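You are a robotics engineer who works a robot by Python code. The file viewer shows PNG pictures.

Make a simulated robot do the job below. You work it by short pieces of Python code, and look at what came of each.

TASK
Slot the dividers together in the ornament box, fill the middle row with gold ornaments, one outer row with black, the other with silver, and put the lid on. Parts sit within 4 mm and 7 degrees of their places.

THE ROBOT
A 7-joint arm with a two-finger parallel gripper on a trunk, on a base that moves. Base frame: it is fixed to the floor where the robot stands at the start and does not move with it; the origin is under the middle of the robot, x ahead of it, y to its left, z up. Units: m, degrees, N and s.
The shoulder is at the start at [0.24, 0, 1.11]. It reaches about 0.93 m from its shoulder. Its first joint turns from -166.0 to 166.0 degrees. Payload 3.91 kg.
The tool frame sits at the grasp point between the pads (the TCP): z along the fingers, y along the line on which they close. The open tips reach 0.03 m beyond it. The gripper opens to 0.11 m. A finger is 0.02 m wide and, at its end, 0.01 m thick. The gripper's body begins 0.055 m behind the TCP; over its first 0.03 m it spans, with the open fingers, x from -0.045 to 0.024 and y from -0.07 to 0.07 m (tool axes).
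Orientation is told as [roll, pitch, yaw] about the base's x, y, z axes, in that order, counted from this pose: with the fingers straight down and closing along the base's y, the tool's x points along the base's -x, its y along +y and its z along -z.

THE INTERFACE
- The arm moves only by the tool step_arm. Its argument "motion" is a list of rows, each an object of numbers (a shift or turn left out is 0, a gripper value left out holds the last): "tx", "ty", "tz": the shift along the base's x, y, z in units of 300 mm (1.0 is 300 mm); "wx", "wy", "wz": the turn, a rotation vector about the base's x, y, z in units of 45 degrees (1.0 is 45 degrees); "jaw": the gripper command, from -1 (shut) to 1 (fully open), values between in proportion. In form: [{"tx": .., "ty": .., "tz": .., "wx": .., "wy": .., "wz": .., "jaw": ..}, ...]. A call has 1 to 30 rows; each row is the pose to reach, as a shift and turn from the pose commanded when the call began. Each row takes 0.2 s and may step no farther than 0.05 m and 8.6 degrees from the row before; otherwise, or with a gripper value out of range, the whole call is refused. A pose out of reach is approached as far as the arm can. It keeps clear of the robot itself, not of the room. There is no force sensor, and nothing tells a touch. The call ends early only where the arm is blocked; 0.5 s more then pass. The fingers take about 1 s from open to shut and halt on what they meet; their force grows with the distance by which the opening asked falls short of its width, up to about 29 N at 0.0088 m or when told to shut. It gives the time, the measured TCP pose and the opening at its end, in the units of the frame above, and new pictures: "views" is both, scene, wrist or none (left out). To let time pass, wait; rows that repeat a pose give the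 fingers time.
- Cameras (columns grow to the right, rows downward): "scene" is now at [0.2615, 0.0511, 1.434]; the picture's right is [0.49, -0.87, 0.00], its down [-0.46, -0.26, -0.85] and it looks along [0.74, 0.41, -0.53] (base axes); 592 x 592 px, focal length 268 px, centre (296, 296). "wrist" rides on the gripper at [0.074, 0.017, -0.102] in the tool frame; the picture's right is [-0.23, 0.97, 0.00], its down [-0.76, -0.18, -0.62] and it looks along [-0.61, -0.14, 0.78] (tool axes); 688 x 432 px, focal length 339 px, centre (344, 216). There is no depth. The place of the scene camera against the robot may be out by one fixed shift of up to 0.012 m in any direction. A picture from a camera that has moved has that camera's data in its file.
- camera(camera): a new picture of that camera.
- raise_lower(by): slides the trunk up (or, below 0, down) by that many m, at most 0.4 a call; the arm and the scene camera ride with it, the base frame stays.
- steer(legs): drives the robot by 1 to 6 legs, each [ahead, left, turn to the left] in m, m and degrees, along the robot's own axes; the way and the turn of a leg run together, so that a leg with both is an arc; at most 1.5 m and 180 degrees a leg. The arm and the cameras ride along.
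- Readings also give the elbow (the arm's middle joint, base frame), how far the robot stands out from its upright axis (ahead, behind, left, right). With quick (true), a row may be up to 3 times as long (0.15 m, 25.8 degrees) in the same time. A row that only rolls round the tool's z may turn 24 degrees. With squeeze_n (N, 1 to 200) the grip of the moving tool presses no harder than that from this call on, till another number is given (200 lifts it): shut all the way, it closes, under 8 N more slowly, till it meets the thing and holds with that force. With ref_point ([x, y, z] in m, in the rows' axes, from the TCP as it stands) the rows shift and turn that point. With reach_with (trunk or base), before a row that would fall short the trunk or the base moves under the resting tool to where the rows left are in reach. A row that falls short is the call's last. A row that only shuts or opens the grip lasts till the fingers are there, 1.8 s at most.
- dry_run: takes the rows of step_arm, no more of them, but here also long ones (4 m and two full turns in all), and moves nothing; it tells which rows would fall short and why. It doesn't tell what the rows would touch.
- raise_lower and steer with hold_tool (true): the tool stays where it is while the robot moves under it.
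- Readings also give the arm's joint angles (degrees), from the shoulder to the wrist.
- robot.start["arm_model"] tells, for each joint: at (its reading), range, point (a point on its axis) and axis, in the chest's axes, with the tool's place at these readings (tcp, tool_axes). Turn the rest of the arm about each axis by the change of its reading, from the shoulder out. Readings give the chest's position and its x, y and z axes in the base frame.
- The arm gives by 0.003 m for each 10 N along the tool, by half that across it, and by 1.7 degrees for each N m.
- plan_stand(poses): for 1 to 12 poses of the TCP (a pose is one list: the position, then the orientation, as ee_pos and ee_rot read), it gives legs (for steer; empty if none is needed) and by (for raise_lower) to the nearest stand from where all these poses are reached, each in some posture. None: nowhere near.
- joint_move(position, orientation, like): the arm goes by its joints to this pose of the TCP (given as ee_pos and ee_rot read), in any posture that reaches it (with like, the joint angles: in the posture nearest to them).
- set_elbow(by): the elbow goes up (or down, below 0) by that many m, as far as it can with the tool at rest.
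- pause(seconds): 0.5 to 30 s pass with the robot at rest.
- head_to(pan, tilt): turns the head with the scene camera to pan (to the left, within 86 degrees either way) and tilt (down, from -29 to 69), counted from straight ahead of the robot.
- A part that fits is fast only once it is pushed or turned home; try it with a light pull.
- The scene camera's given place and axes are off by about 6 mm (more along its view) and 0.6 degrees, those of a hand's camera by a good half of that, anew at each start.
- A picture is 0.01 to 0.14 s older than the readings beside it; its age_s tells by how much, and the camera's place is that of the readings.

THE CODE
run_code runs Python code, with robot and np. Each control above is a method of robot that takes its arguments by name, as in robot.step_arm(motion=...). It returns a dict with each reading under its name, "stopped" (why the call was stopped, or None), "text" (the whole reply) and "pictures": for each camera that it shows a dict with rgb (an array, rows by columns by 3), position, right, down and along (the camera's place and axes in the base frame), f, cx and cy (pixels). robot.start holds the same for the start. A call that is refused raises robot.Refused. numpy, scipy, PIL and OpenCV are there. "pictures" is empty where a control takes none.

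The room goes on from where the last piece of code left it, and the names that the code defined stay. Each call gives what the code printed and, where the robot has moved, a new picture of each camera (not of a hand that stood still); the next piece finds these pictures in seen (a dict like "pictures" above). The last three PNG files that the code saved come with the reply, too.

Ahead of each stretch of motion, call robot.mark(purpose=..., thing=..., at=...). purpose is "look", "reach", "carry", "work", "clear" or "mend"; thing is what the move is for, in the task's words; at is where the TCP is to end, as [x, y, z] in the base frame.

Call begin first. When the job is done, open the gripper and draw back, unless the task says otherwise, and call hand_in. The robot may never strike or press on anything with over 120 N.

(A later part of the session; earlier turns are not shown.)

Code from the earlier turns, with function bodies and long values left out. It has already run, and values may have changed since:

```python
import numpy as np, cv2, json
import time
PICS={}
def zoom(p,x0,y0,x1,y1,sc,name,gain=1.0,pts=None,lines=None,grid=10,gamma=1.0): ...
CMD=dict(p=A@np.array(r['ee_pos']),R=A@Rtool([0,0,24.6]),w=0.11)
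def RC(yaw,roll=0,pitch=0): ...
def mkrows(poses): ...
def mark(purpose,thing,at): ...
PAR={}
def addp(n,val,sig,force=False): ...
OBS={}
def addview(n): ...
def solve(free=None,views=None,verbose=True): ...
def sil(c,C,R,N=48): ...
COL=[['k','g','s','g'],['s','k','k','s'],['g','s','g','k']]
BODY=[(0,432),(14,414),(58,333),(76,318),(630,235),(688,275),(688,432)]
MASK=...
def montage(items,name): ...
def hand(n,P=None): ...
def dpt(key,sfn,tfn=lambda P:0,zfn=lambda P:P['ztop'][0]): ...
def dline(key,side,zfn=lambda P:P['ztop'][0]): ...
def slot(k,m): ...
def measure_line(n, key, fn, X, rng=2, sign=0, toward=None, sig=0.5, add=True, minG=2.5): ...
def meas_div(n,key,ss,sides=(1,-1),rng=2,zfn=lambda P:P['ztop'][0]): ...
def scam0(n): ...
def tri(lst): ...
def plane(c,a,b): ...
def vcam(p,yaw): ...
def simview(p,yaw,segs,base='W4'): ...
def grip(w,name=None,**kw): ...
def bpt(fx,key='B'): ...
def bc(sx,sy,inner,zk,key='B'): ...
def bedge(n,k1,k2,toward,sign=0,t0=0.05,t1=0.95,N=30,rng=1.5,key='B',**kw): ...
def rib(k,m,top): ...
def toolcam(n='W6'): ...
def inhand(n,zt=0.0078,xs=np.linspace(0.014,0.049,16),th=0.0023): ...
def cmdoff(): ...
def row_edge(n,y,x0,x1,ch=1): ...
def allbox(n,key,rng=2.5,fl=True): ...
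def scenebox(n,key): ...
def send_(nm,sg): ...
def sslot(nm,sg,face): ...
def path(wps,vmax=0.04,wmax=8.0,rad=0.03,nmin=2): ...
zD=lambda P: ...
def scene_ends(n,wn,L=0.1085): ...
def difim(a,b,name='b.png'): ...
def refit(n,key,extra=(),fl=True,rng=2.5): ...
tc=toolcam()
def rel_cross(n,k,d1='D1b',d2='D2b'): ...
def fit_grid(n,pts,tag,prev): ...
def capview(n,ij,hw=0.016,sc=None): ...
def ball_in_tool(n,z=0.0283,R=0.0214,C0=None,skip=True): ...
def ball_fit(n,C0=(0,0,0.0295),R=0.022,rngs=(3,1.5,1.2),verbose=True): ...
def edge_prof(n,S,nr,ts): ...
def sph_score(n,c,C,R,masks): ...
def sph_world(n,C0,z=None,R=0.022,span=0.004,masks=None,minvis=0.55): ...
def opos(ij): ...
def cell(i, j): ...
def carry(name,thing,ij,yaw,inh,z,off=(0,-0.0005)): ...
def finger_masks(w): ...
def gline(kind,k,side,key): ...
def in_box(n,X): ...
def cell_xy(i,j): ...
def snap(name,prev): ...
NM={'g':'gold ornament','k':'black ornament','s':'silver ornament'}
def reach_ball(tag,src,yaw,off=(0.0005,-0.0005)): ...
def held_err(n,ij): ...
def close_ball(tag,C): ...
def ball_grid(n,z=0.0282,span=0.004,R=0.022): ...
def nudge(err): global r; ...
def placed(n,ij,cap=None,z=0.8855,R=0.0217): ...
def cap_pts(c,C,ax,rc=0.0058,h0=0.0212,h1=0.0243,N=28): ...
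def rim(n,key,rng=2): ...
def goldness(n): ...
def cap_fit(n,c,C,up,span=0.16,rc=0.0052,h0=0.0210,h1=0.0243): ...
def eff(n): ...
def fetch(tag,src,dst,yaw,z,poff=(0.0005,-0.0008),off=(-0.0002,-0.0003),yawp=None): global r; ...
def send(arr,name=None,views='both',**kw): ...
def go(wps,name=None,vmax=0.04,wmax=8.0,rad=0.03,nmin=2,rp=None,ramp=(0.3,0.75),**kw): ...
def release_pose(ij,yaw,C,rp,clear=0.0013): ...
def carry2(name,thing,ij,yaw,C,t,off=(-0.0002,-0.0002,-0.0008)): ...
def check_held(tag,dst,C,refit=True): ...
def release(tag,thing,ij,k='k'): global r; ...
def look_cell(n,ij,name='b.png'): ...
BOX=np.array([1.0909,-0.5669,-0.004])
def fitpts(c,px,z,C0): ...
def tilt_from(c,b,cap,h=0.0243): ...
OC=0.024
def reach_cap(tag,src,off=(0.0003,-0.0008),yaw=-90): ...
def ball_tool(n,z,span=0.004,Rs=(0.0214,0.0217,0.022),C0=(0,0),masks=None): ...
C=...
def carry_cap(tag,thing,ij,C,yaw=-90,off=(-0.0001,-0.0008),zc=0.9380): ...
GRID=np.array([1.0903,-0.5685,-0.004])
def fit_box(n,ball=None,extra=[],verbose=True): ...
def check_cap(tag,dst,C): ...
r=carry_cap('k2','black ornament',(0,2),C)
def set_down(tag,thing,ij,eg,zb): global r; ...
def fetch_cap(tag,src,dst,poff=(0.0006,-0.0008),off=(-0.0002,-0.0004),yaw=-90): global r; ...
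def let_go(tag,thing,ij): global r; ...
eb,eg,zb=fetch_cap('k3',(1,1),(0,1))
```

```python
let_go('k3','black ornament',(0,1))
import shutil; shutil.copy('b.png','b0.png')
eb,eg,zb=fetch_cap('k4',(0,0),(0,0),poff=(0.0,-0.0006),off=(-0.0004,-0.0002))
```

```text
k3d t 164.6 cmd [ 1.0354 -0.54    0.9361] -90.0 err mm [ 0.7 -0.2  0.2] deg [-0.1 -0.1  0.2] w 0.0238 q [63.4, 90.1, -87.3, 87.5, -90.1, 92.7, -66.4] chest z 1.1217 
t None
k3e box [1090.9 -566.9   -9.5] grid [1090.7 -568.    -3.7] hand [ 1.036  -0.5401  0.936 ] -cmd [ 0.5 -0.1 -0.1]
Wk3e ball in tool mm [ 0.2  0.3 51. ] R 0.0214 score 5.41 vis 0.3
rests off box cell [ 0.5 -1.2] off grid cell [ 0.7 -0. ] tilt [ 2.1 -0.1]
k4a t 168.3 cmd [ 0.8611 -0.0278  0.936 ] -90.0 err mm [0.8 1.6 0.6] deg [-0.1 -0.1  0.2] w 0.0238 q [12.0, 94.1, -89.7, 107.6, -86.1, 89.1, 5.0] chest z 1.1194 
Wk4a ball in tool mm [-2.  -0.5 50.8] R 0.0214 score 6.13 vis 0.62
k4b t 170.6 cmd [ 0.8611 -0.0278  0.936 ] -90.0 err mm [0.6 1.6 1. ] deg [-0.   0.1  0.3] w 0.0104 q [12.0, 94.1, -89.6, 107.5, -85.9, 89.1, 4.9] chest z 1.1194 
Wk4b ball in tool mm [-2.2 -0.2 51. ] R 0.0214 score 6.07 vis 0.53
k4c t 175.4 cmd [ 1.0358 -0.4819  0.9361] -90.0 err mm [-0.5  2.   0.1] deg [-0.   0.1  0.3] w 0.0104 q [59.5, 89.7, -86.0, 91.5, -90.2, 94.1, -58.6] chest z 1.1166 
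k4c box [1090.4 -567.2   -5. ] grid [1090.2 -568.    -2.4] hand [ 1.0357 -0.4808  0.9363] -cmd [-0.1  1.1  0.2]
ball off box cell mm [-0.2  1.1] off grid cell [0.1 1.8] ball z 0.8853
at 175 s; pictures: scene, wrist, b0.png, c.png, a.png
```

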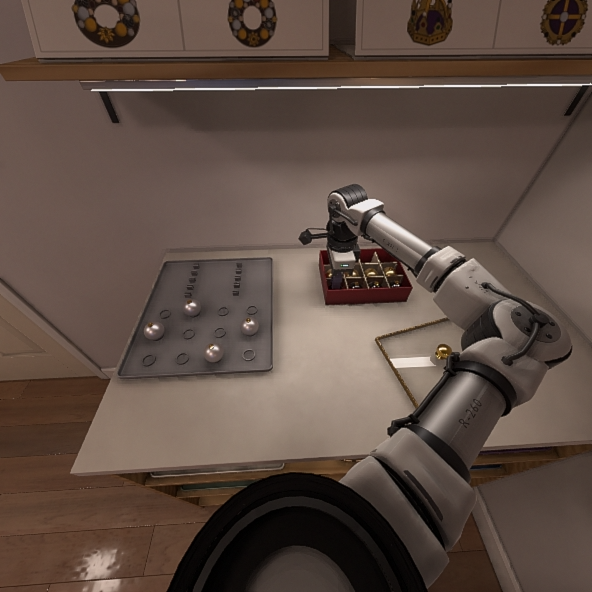

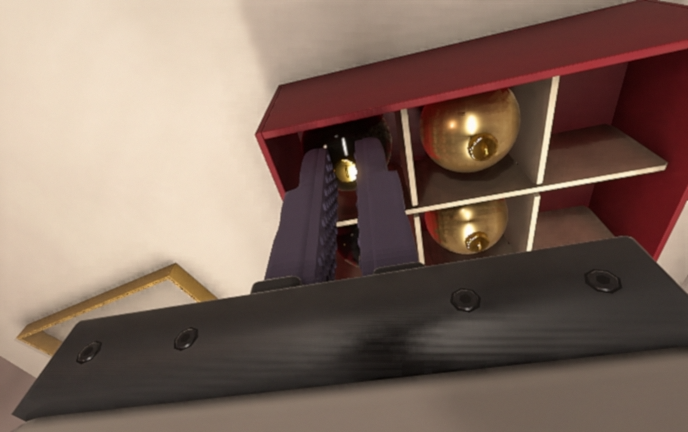

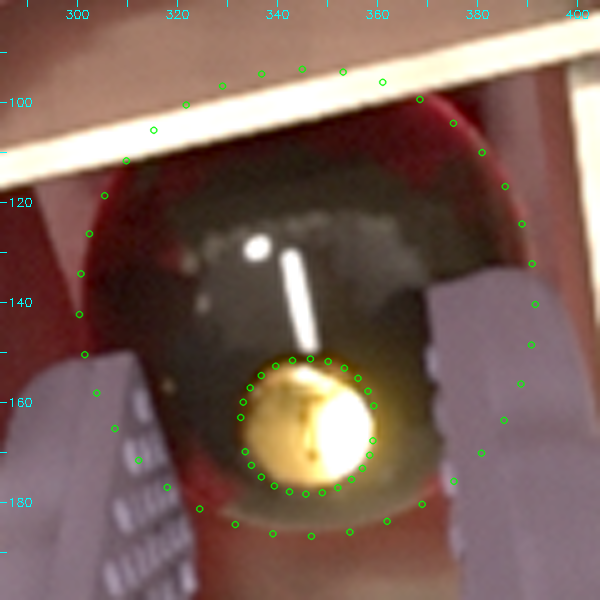

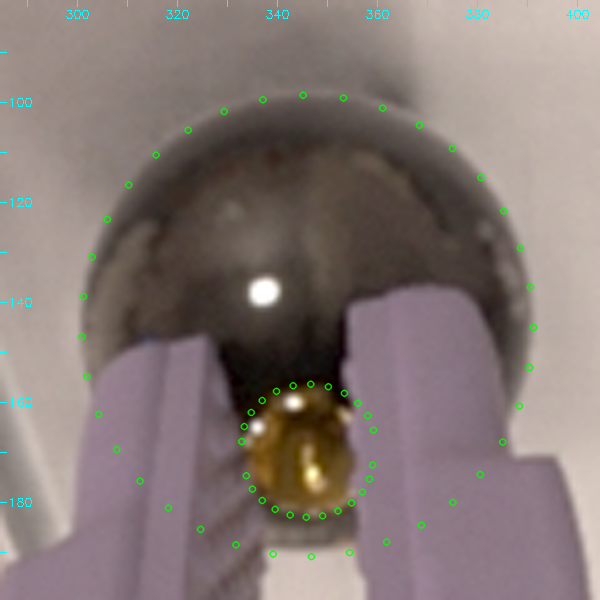

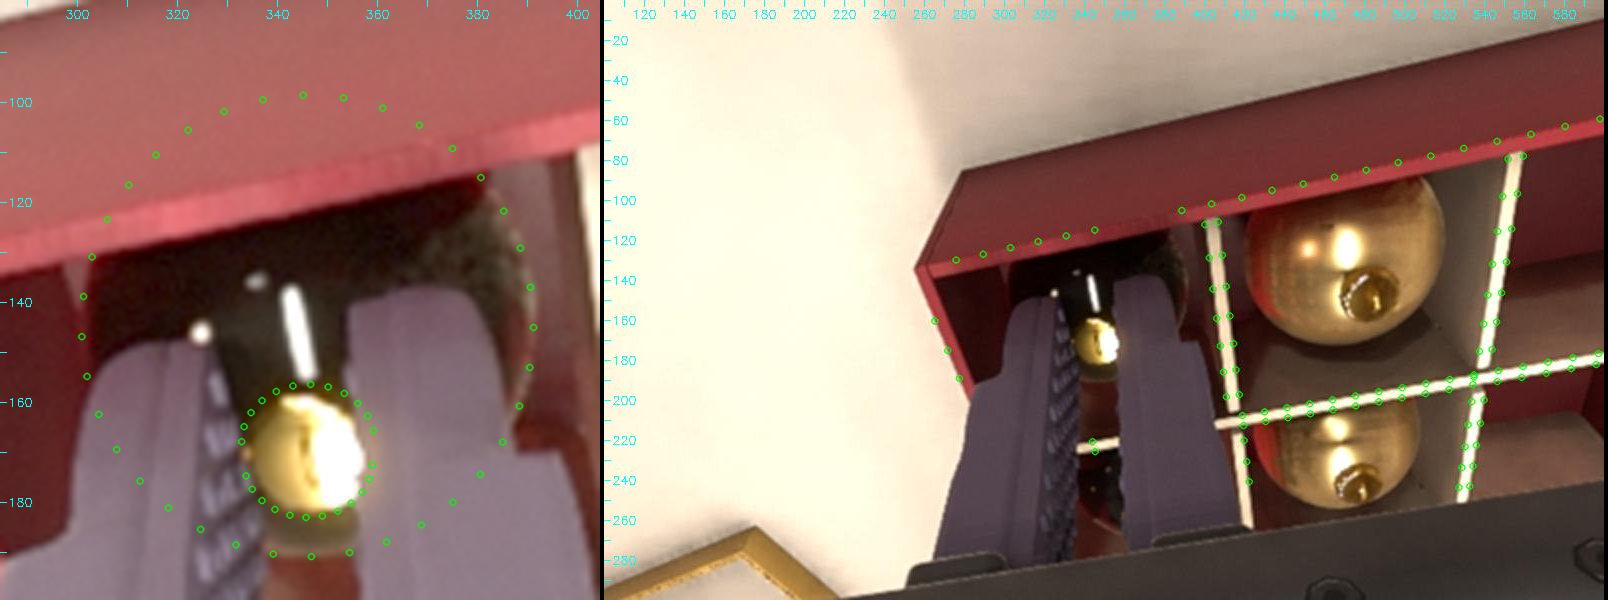

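```python
let_go('k4','black ornament',(0,0)); shutil.copy('b.png','b0.png')
BOX=np.array([1.0908,-0.5669,-0.004]); GRID=np.array([1.0903,-0.5682,-0.004])
t=cell(2,3); res=robot.dry_run(motion=mkrows([(np.r_[0.93,-0.255,1.0],RC(-90),OC),(np.r_[t,1.008],RC(-90),OC),(np.r_[t,0.936],RC(-90),OC)]))['text']; print(res)
if 'every row' in res: eb,eg,zb=fetch_cap('s1',(1,3),(2,3),poff=(0.0002,-0.0008),off=(-0.0002,-0.0006))
```

```text
k4d t 176.1 cmd [ 1.0358 -0.4819  0.9361] -90.0 err mm [-0.6  1.9  0.1] deg [-0.   0.1  0.3] w 0.0235 q [59.5, 89.7, -86.0, 91.5, -90.2, 94.1, -58.6] chest z 1.1166 
t None
k4e box [1090.1 -567.1   -4.1] grid [1090.  -567.7   -3.5] hand [ 1.0357 -0.4809  0.9361] -cmd [-0.1  1.  -0. ]
Wk4e ball in tool mm [-2.5 -0.3 51. ] R 0.0214 score 5.8 vis 0.3
rests off box cell [0.1 0.6] off grid cell [0.1 1.3] tilt [ 1.7 -1.4]
every row is in reach
s1a t 178.7 cmd [ 0.9291 -0.2559  0.936 ] -90.0 err mm [ 0.6 -0.2  0.8] deg [-0.   0.1  0.3] w 0.0235 q [46.1, 91.7, -86.5, 116.4, -86.8, 92.5, -20.2] chest z 1.1124 
Ws1a ball in tool mm [ 0.  -0.3 50.8] R 0.0217 score 4.32 vis 0.62
s1b t 180.1 cmd [ 0.9291 -0.2559  0.936 ] -90.0 err mm [ 0.4 -0.5  0.8] deg [-0.   0.1  0.3] w 0.0109 q [46.2, 91.7, -86.5, 116.4, -86.8, 92.5, -20.2] chest z 1.1124 
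Ws1b ball in tool mm [ 0.2 -0.2 51. ] R 0.0217 score 3.74 vis 0.53
s1c t 184.7 cmd [ 1.1456 -0.6507  0.9361] -90.0 err mm [0.8 2.1 1. ] deg [-0.1  0.1  0.2] w 0.0109 q [39.8, 91.3, -87.1, 29.7, -92.0, 92.7, -100.6] chest z 1.1168 
s1c box [1091.3 -567.4   -5.9] grid [1090.3 -569.3   -6. ] hand [ 1.1461 -0.6497  0.9372] -cmd [0.5 1.  1.1]
ball off box cell mm [-0.2  0.9] off grid cell [0.9 2.8] ball z 0.8862
at 185 s; pictures: scene, wrist, b0.png, c.png, a.png
```

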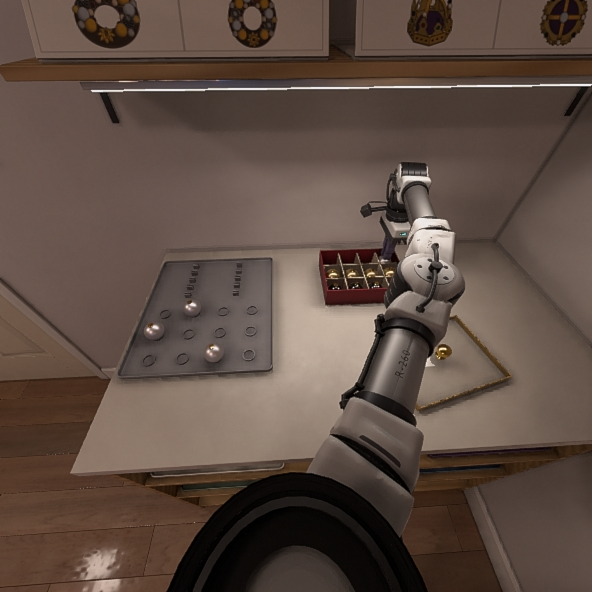

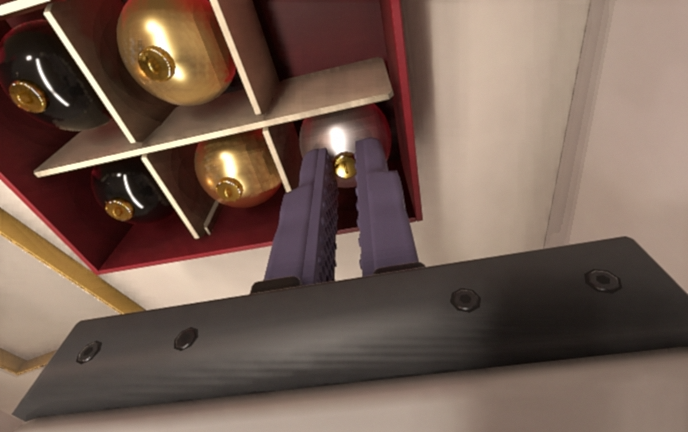

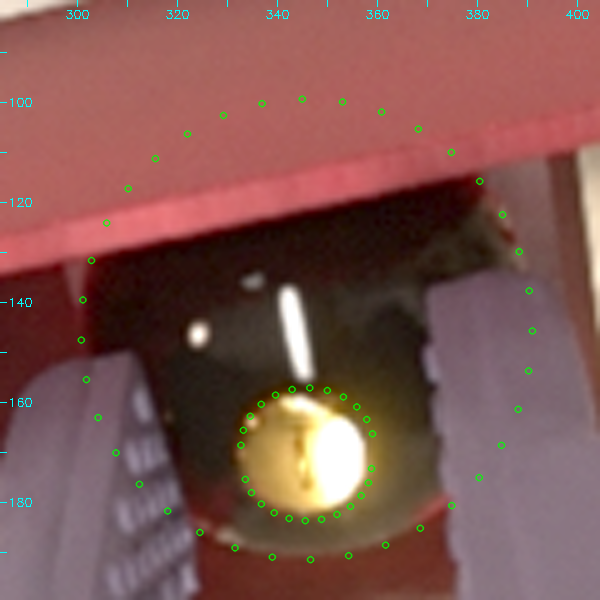

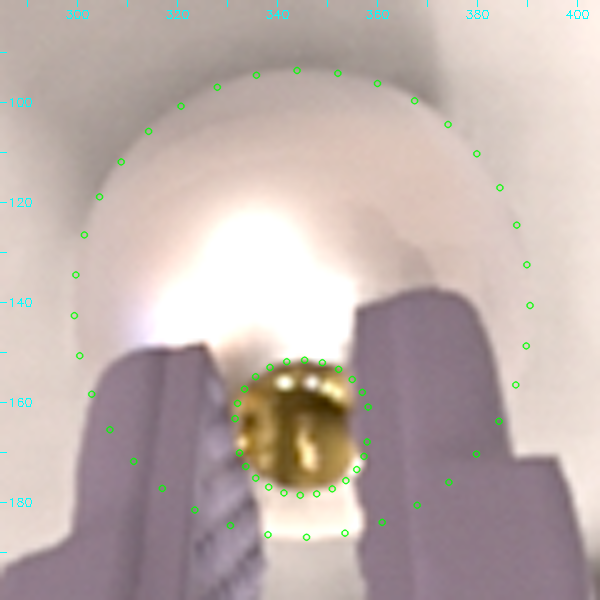

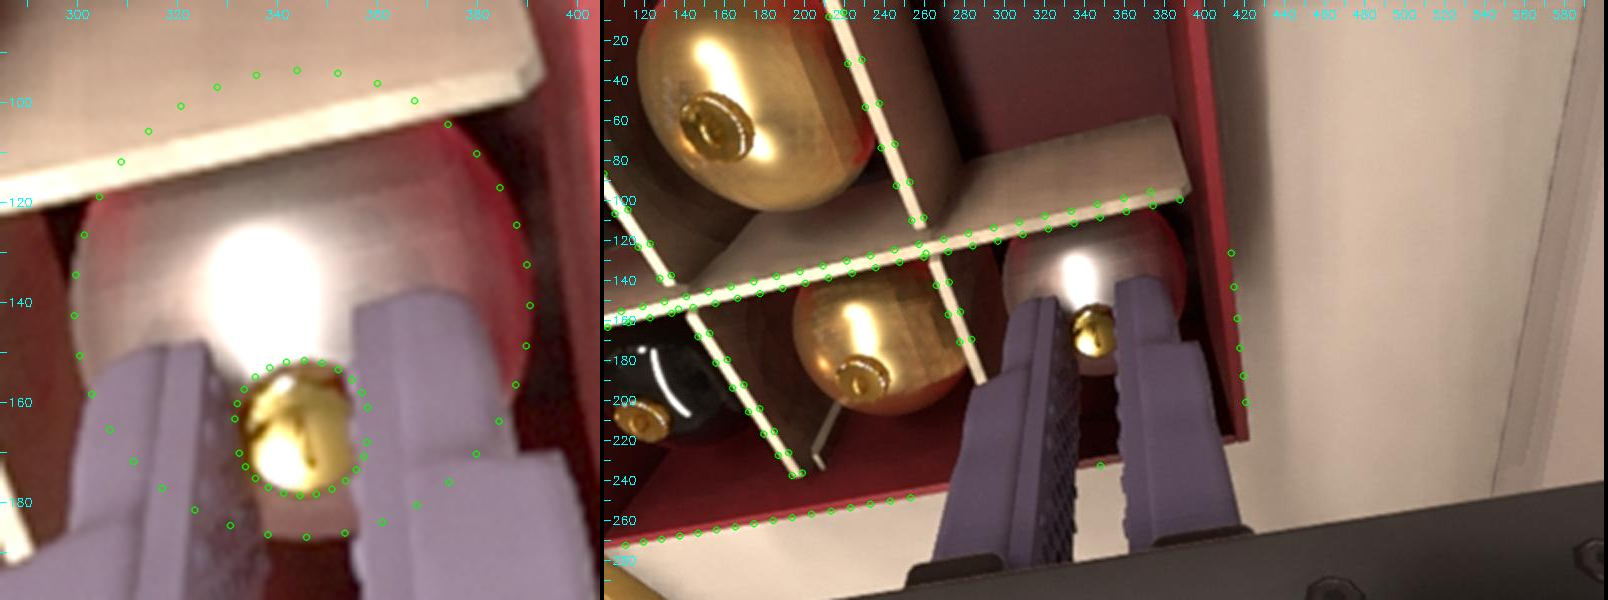

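```python
import inspect
let_go('s1','silver ornament',(2,3))
```

```text
s1d t 185.5 cmd [ 1.1456 -0.6507  0.9361] -90.0 err mm [1.9 0.7 0.7] deg [-0.1  0.1  0.2] w 0.0238 q [39.3, 91.4, -87.1, 28.8, -92.0, 92.7, -101.0] chest z 1.1168 
t None
s1e box [1091.9 -566.9   -6.5] grid [1090.4 -569.    -6.6] hand [ 1.1466 -0.6499  0.9363] -cmd [1.  0.8 0.2]
Ws1e ball in tool mm [ 1.3 -0.3 51. ] R 0.022 score 6.32 vis 0.3
rests off box cell [-0.3  1.5] off grid cell [1.2 3.5] tilt [-2.7 -1.3]
at 186 s; pictures: scene, wrist, b.png
```

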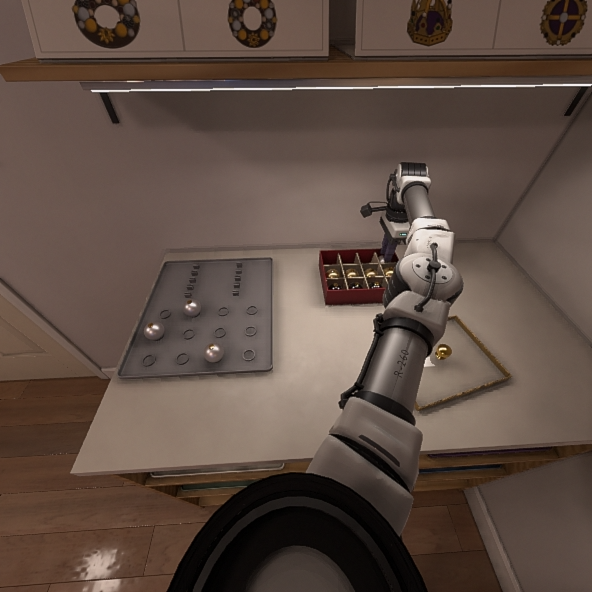

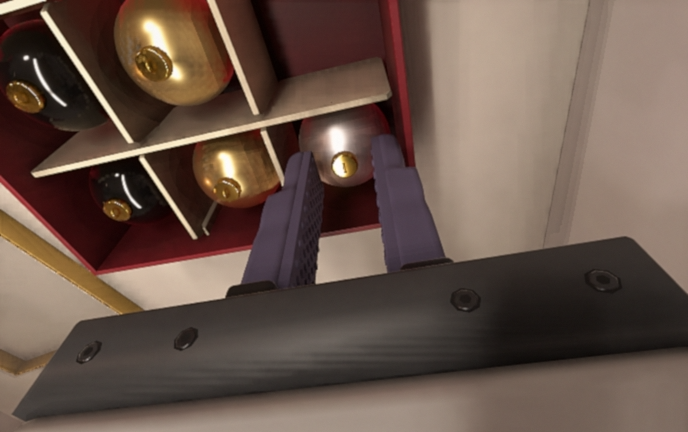

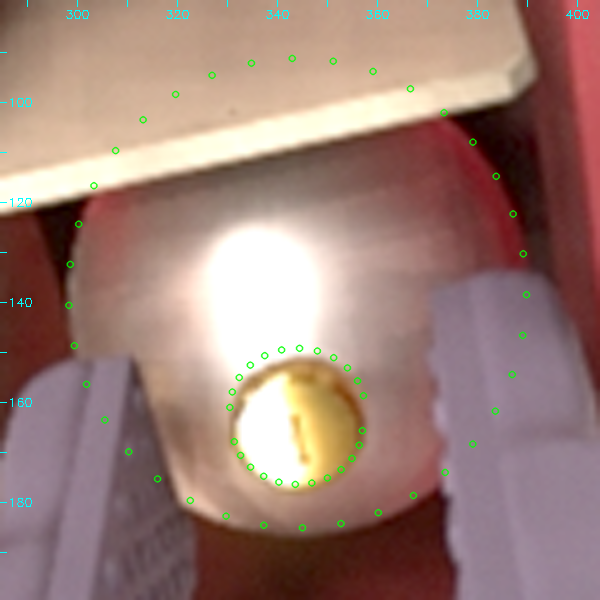

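```python
eb,eg,zb=fetch_cap('s2',(0,2),(2,2),poff=(0.0002,-0.0008),off=(-0.0002,-0.0014))
```

```text
s2a t 189.3 cmd [ 0.8613 -0.1799  0.936 ] -90.0 err mm [1.  0.7 1.2] deg [-0.1  0.2  0.2] w 0.0238 q [37.1, 89.3, -87.4, 124.4, -89.0, 92.6, -3.2] chest z 1.1289 
Ws2a ball in tool mm [ 0.  -0.5 50.8] R 0.0217 score 4.36 vis 0.62
s2b t 190.9 cmd [ 0.8613 -0.1799  0.936 ] -90.0 err mm [1.1 1.5 1.8] deg [-0.1  0.2  0.2] w 0.011 q [37.1, 89.3, -87.3, 124.2, -88.8, 92.7, -3.4] chest z 1.1289 
Ws2b ball in tool mm [-0.5 -0.2 51. ] R 0.0217 score 4.68 vis 0.53
s2c t 195.9 cmd [ 1.1459 -0.5956  0.9361] -90.0 err mm [-0.5 -0.1  0.3] deg [-0.   0.2  0.2] w 0.011 q [43.2, 90.6, -88.4, 44.7, -90.7, 91.8, -89.1] chest z 1.1273 
s2c box [1091.5 -566.9   -8.2] grid [1090.4 -567.7   -3.1] hand [ 1.1459 -0.5955  0.9367] -cmd [0.  0.1 0.6]
ball off box cell mm [-1. -1.] off grid cell [ 0.2 -0.1] ball z 0.8857
at 196 s; pictures: scene, wrist, c.png, a.png
```

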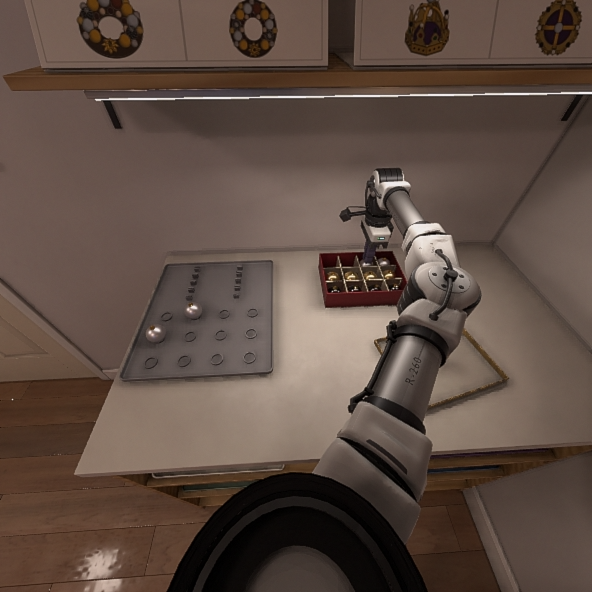

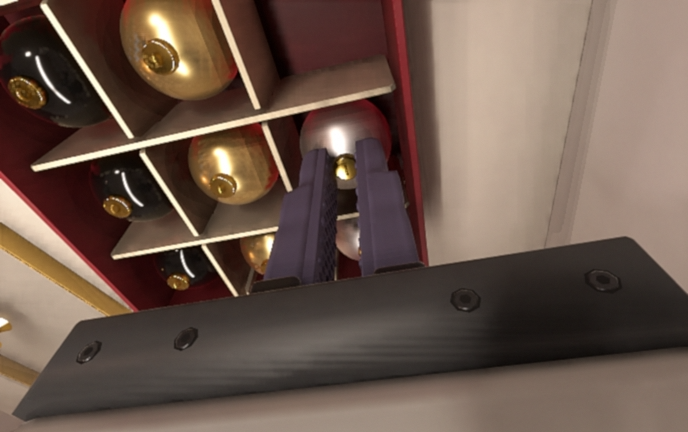

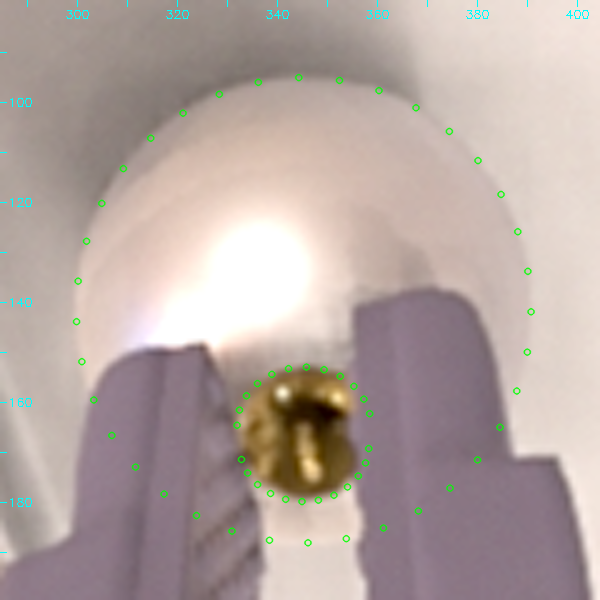

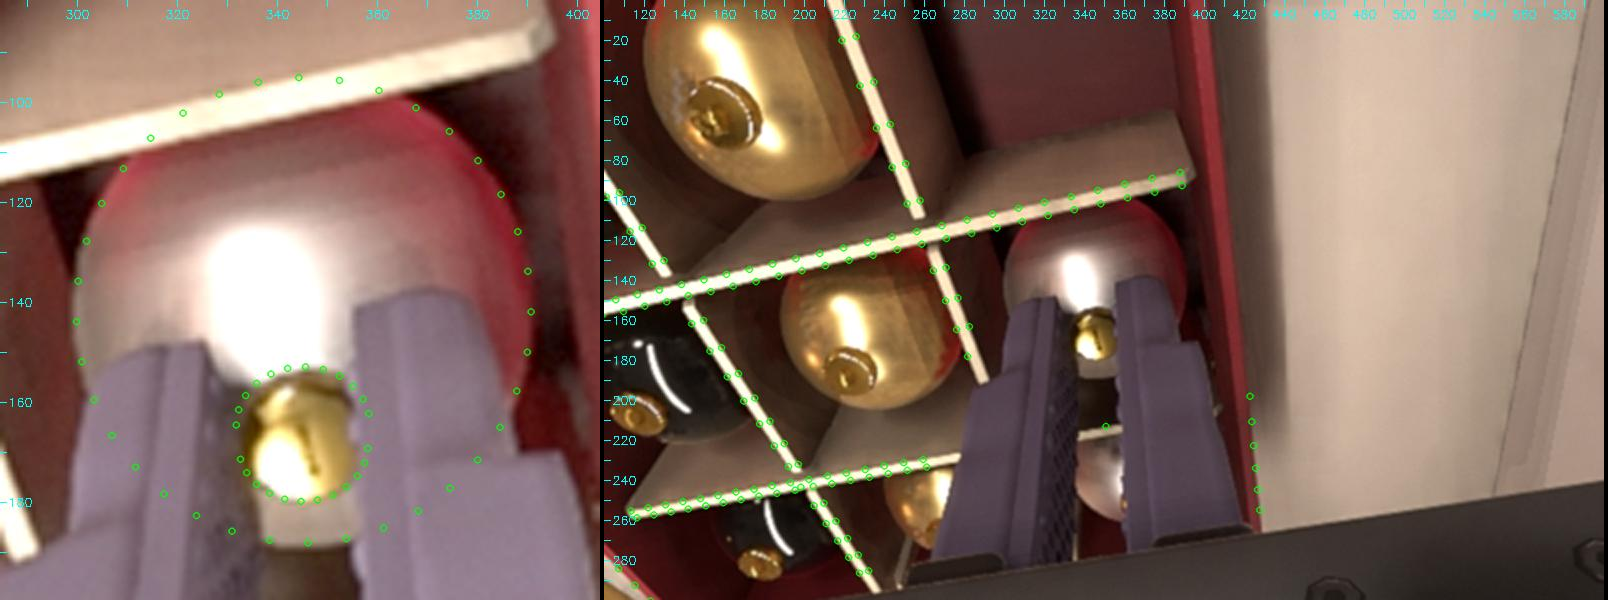

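```python
let_go('s2','silver ornament',(2,2))
```

```text
s2d t 196.7 cmd [ 1.1459 -0.5956  0.9361] -90.0 err mm [-0.5  0.1  0.2] deg [-0.   0.2  0.2] w 0.0234 q [43.3, 90.6, -88.4, 44.8, -90.7, 91.7, -89.0] chest z 1.1273 
t None
s2e box [1092.7 -566.9   -4.3] grid [1090.7 -567.4   -4.1] hand [ 1.1458 -0.5953  0.9356] -cmd [-0.   0.3 -0.5]
Ws2e ball in tool mm [ 0.3 -0.7 51. ] R 0.022 score 6.29 vis 0.3
rests off box cell [-2.8 -0.2] off grid cell [-0.8  0.3] tilt [-3.  -1.3]
at 197 s; pictures: scene, wrist, b.png
```

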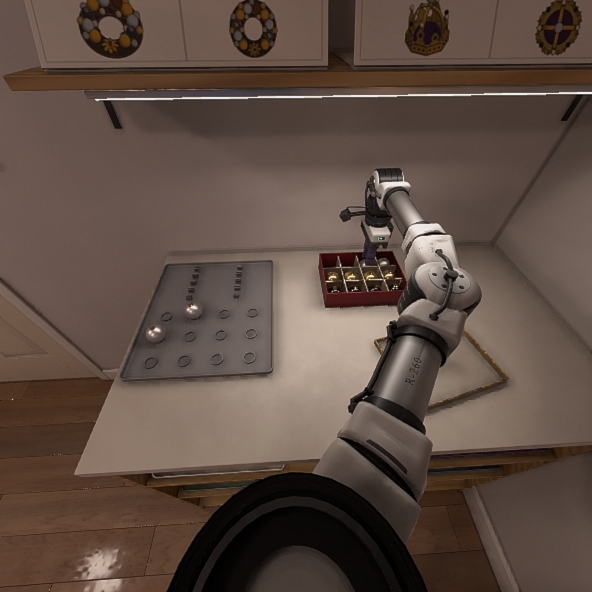

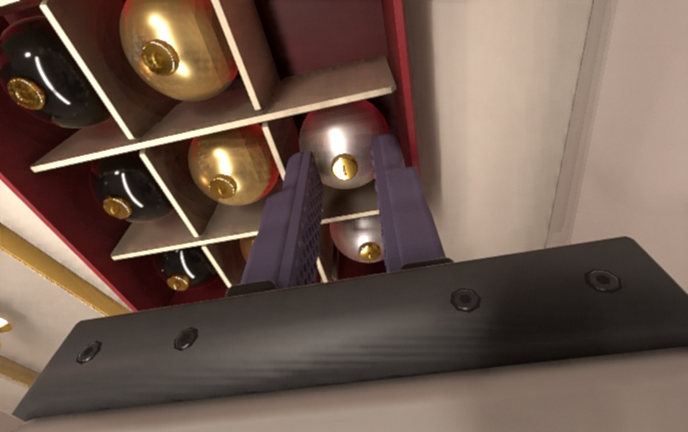

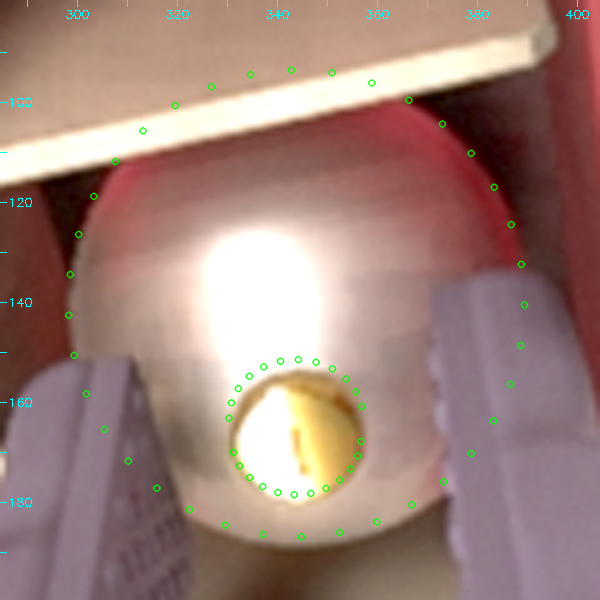

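```python
eb,eg,zb=fetch_cap('s3',(2,1),(2,1),poff=(0.0002,-0.0008),off=(0.0005,-0.0010))
```

```text
s3a t 200.4 cmd [ 0.9969 -0.104   0.936 ] -90.0 err mm [-1.2 -0.1  0.6] deg [-0.   0.2  0.2] w 0.0234 q [19.6, 90.7, -88.5, 91.8, -89.1, 91.5, -18.3] chest z 1.1273 
Ws3a ball in tool mm [ 0.2  1.5 50.8] R 0.0217 score 3.92 vis 0.62
s3b t 201.9 cmd [ 0.9984 -0.104   0.936 ] -90.0 err mm [-1.2 -1.4  1.2] deg [-0.   0.2  0.3] w 0.0105 q [19.5, 90.7, -88.5, 91.4, -89.1, 91.6, -18.6] chest z 1.1273 
Ws3b ball in tool mm [ 0.5  0.  51. ] R 0.0217 score 4.14 vis 0.53
s3c t 206.8 cmd [ 1.1466 -0.541   0.9361] -90.0 err mm [0.9 1.4 1.3] deg [-0.   0.2  0.3] w 0.0105 q [42.9, 90.6, -87.9, 52.9, -90.8, 92.3, -80.5] chest z 1.1243 
s3c box [1089.3 -566.9   -0.4] grid [1090.4 -567.5   -3.3] hand [ 1.1474 -0.54    0.9383] -cmd [0.8 1.  2.2]
ball off box cell mm [ 2.7 -0.1] off grid cell [1.6 0.5] ball z 0.8873
at 207 s; pictures: scene, wrist, c.png, a.png
```

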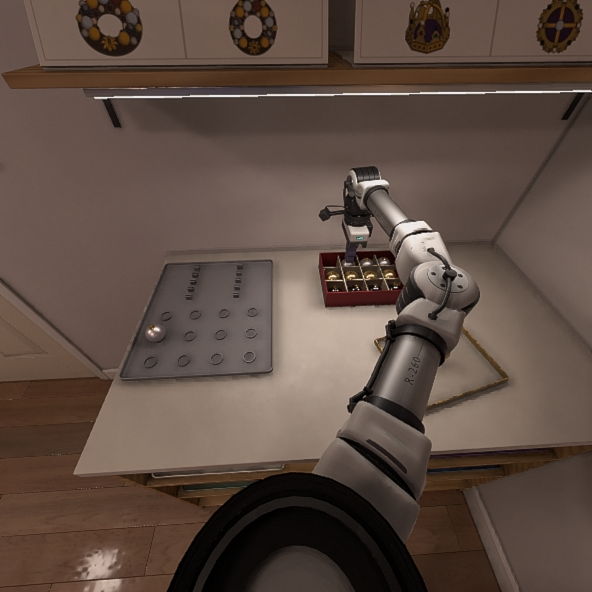

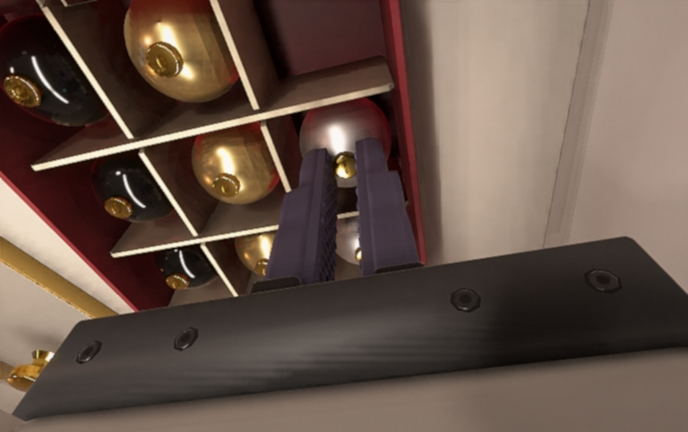

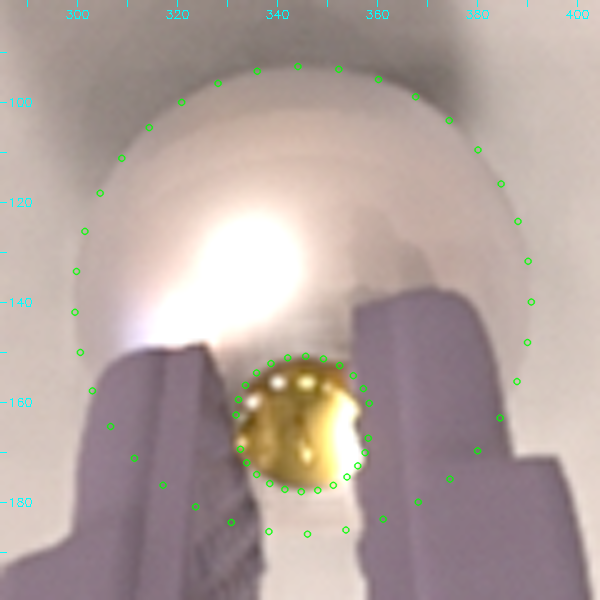

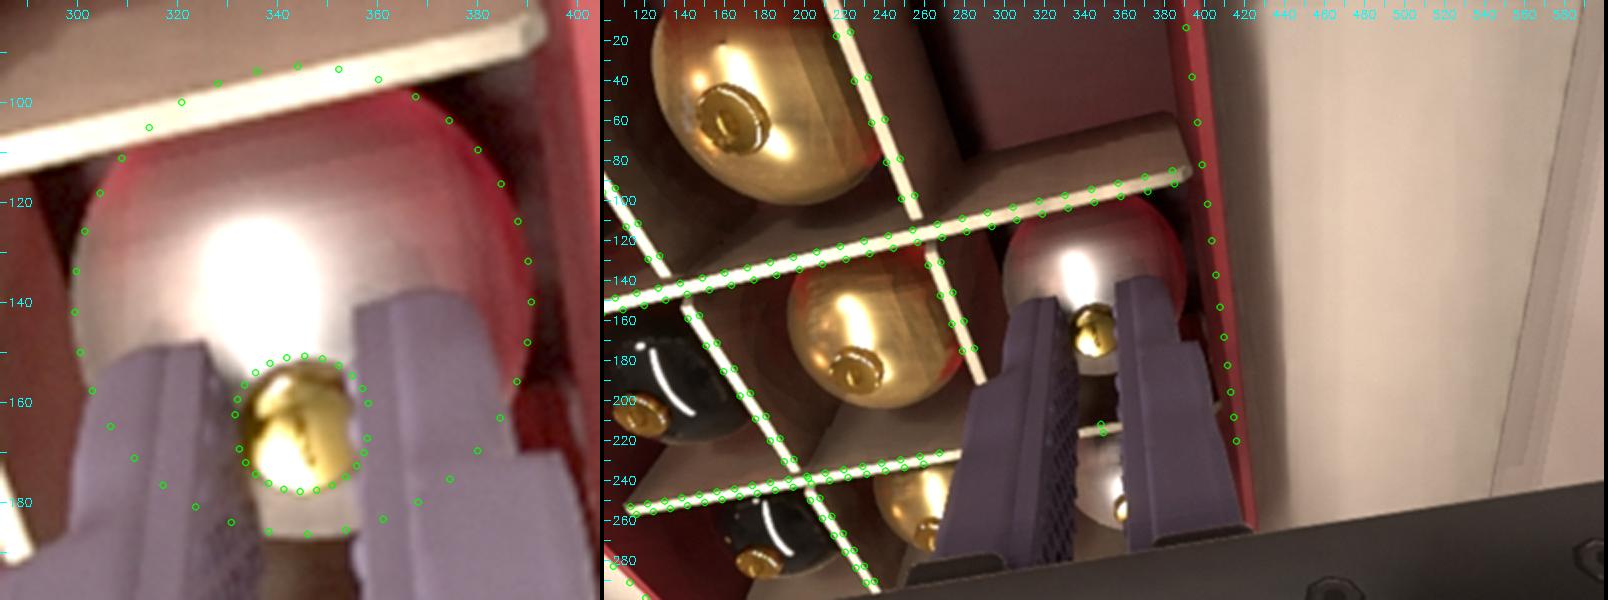

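```python
p=CMD['p']+np.array([-0.001,-0.0004,-0.0012])
r=send([np.r_[p,CMD['yaw'],0]],'s3c2')
let_go('s3','silver ornament',(2,1))
```

```text
s3c2 t 207.2 cmd [ 1.1456 -0.5414  0.9349] -90.0 err mm [0.  1.  1.1] deg [-0.   0.2  0.3] w 0.0105 q [43.2, 90.5, -87.9, 53.5, -90.8, 92.2, -80.3] chest z 1.1243 
s3d t 208.0 cmd [ 1.1456 -0.5414  0.9349] -90.0 err mm [0.1 1.  1. ] deg [-0.   0.2  0.3] w 0.0236 q [43.2, 90.5, -87.9, 53.5, -90.8, 92.2, -80.3] chest z 1.1243 
t None
s3e box [1092.7 -566.9   -4.6] grid [1090.9 -567.3   -3.6] hand [ 1.146  -0.5406  0.9357] -cmd [0.4 0.8 0.8]
Ws3e ball in tool mm [ 1.  -0.5 51. ] R 0.022 score 6.26 vis 0.3
rests off box cell [-2.6 -0. ] off grid cell [-0.8  0.4] tilt [-2.1 -1. ]
at 208 s; pictures: scene, wrist, b.png
```

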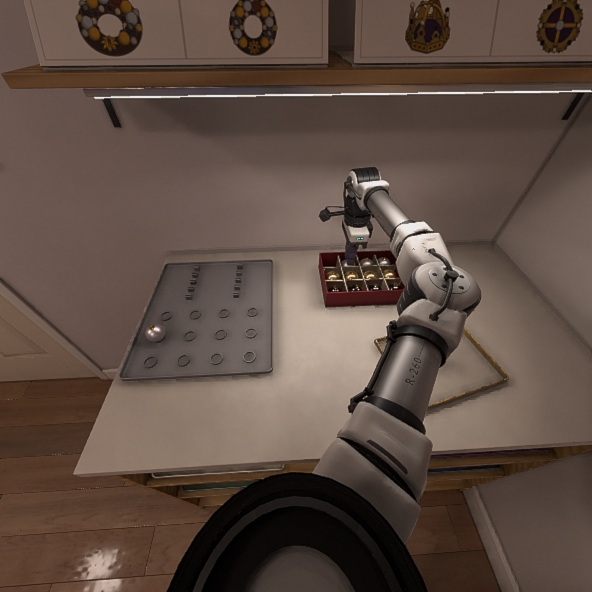

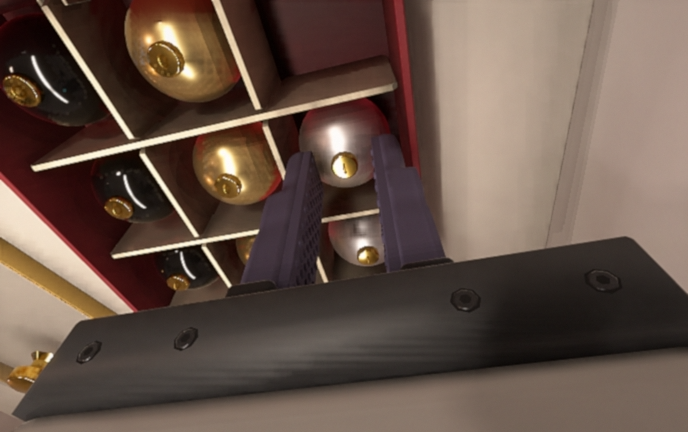

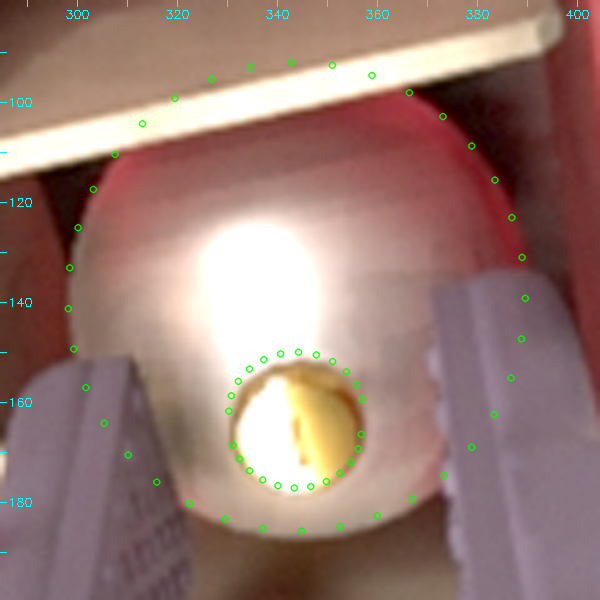

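```python
eb,eg,zb=fetch_cap('s4',(1,0),(2,0),poff=(0.0008,-0.0008),off=(0.0002,-0.0010))
```

```text
s4a t 211.8 cmd [ 0.9297 -0.028   0.936 ] -90.0 err mm [1.5 1.4 0.4] deg [-0.   0.2  0.3] w 0.0236 q [11.1, 89.4, -88.1, 95.7, -90.2, 92.0, -6.0] chest z 1.1324 
Ws4a ball in tool mm [-0.3 -1.3 50.8] R 0.0217 score 3.9 vis 0.62
s4b t 213.3 cmd [ 0.9284 -0.028   0.936 ] -90.0 err mm [1.6 1.1 0.3] deg [-0.   0.2  0.3] w 0.0108 q [11.1, 89.5, -88.1, 96.0, -90.2, 92.0, -5.6] chest z 1.1323 
Ws4b ball in tool mm [-0.2  0.2 51. ] R 0.0217 score 4.22 vis 0.53
s4c t 218.4 cmd [ 1.1464 -0.4852  0.9361] -90.0 err mm [-0.4 -1.2  0.4] deg [-0.   0.2  0.3] w 0.0106 q [41.4, 90.1, -87.2, 59.0, -91.3, 92.6, -72.9] chest z 1.1243 
s4c box [1088.9 -567.7   -3.6] grid [1089.1 -569.3   -8.1] hand [ 1.1462 -0.4854  0.9381] -cmd [-0.2 -0.2  2. ]
ball off box cell mm [ 1.8 -0.4] off grid cell [1.6 1.3] ball z 0.8871
at 218 s; pictures: scene, wrist, c.png, a.png
```

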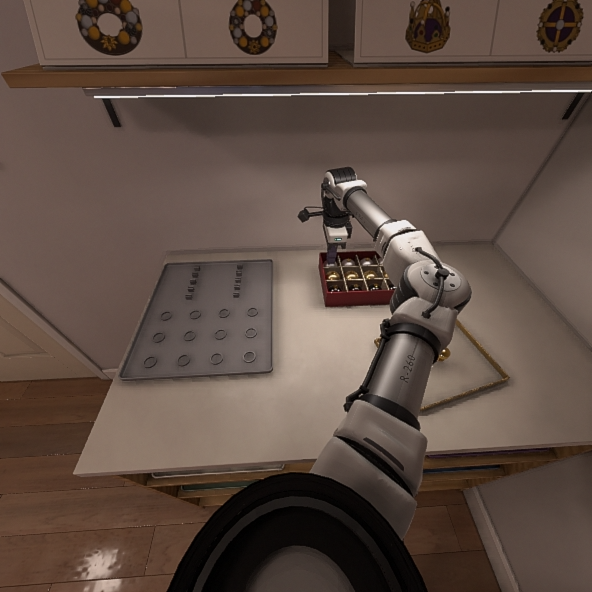

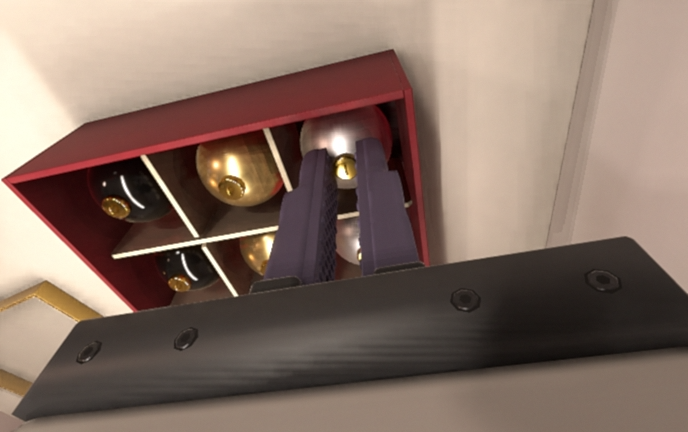

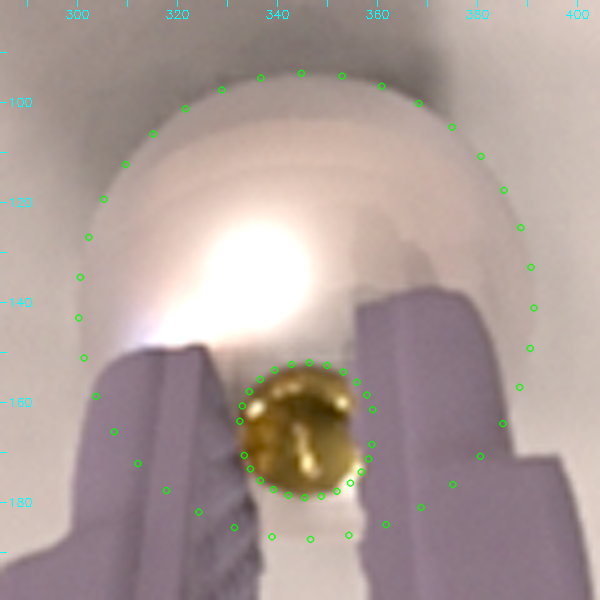

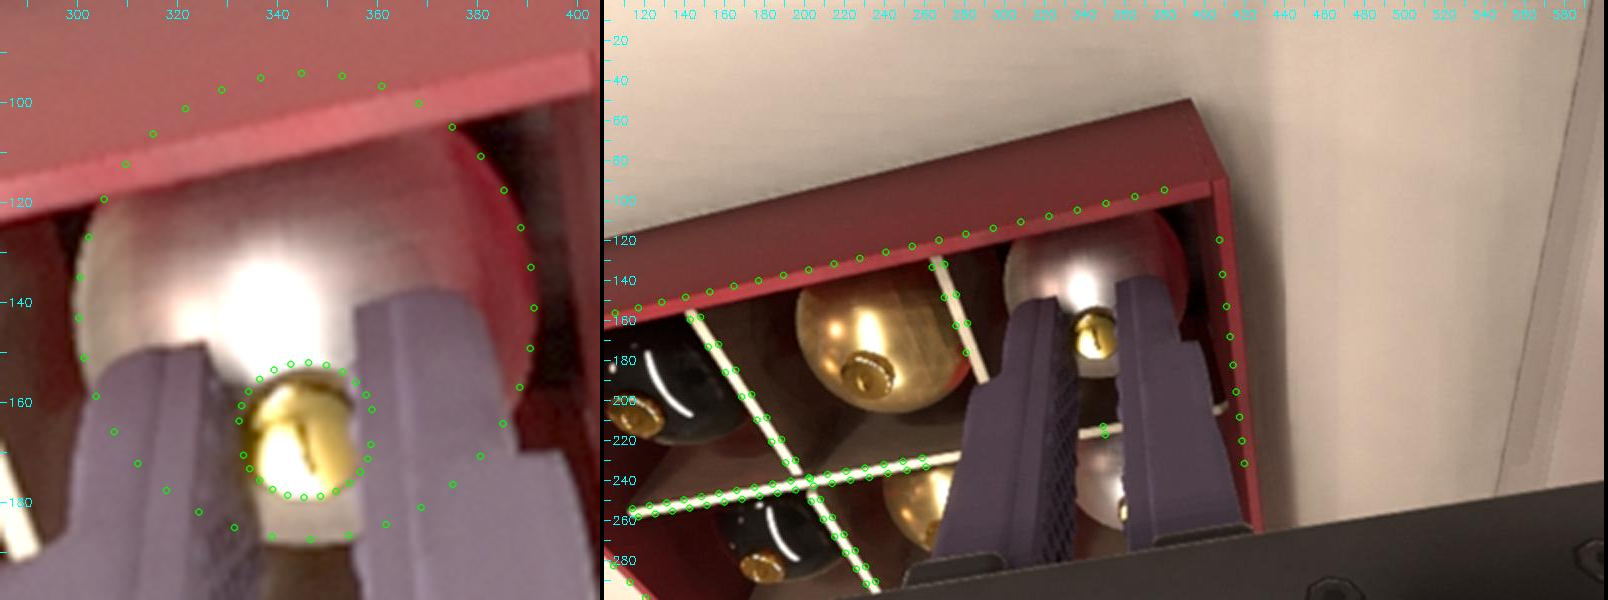

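```python
let_go('s4','silver ornament',(2,0))
```

```text
s4d t 219.1 cmd [ 1.1464 -0.4852  0.9361] -90.0 err mm [-0.4 -1.2  0.4] deg [-0.   0.2  0.2] w 0.0236 q [41.4, 90.1, -87.2, 59.1, -91.3, 92.6, -72.9] chest z 1.1243 
t None
s4e box [1091.8 -566.7   -4.9] grid [1090.4 -567.3   -3.1] hand [ 1.1461 -0.4855  0.9359] -cmd [-0.3 -0.3 -0.2]
Ws4e ball in tool mm [ 0.5 -0.2 51. ] R 0.022 score 6.31 vis 0.3
rests off box cell [-1.6 -0.7] off grid cell [-0.2 -0.2] tilt [-2.6 -1.1]
at 219 s; pictures: scene, wrist, b.png
```

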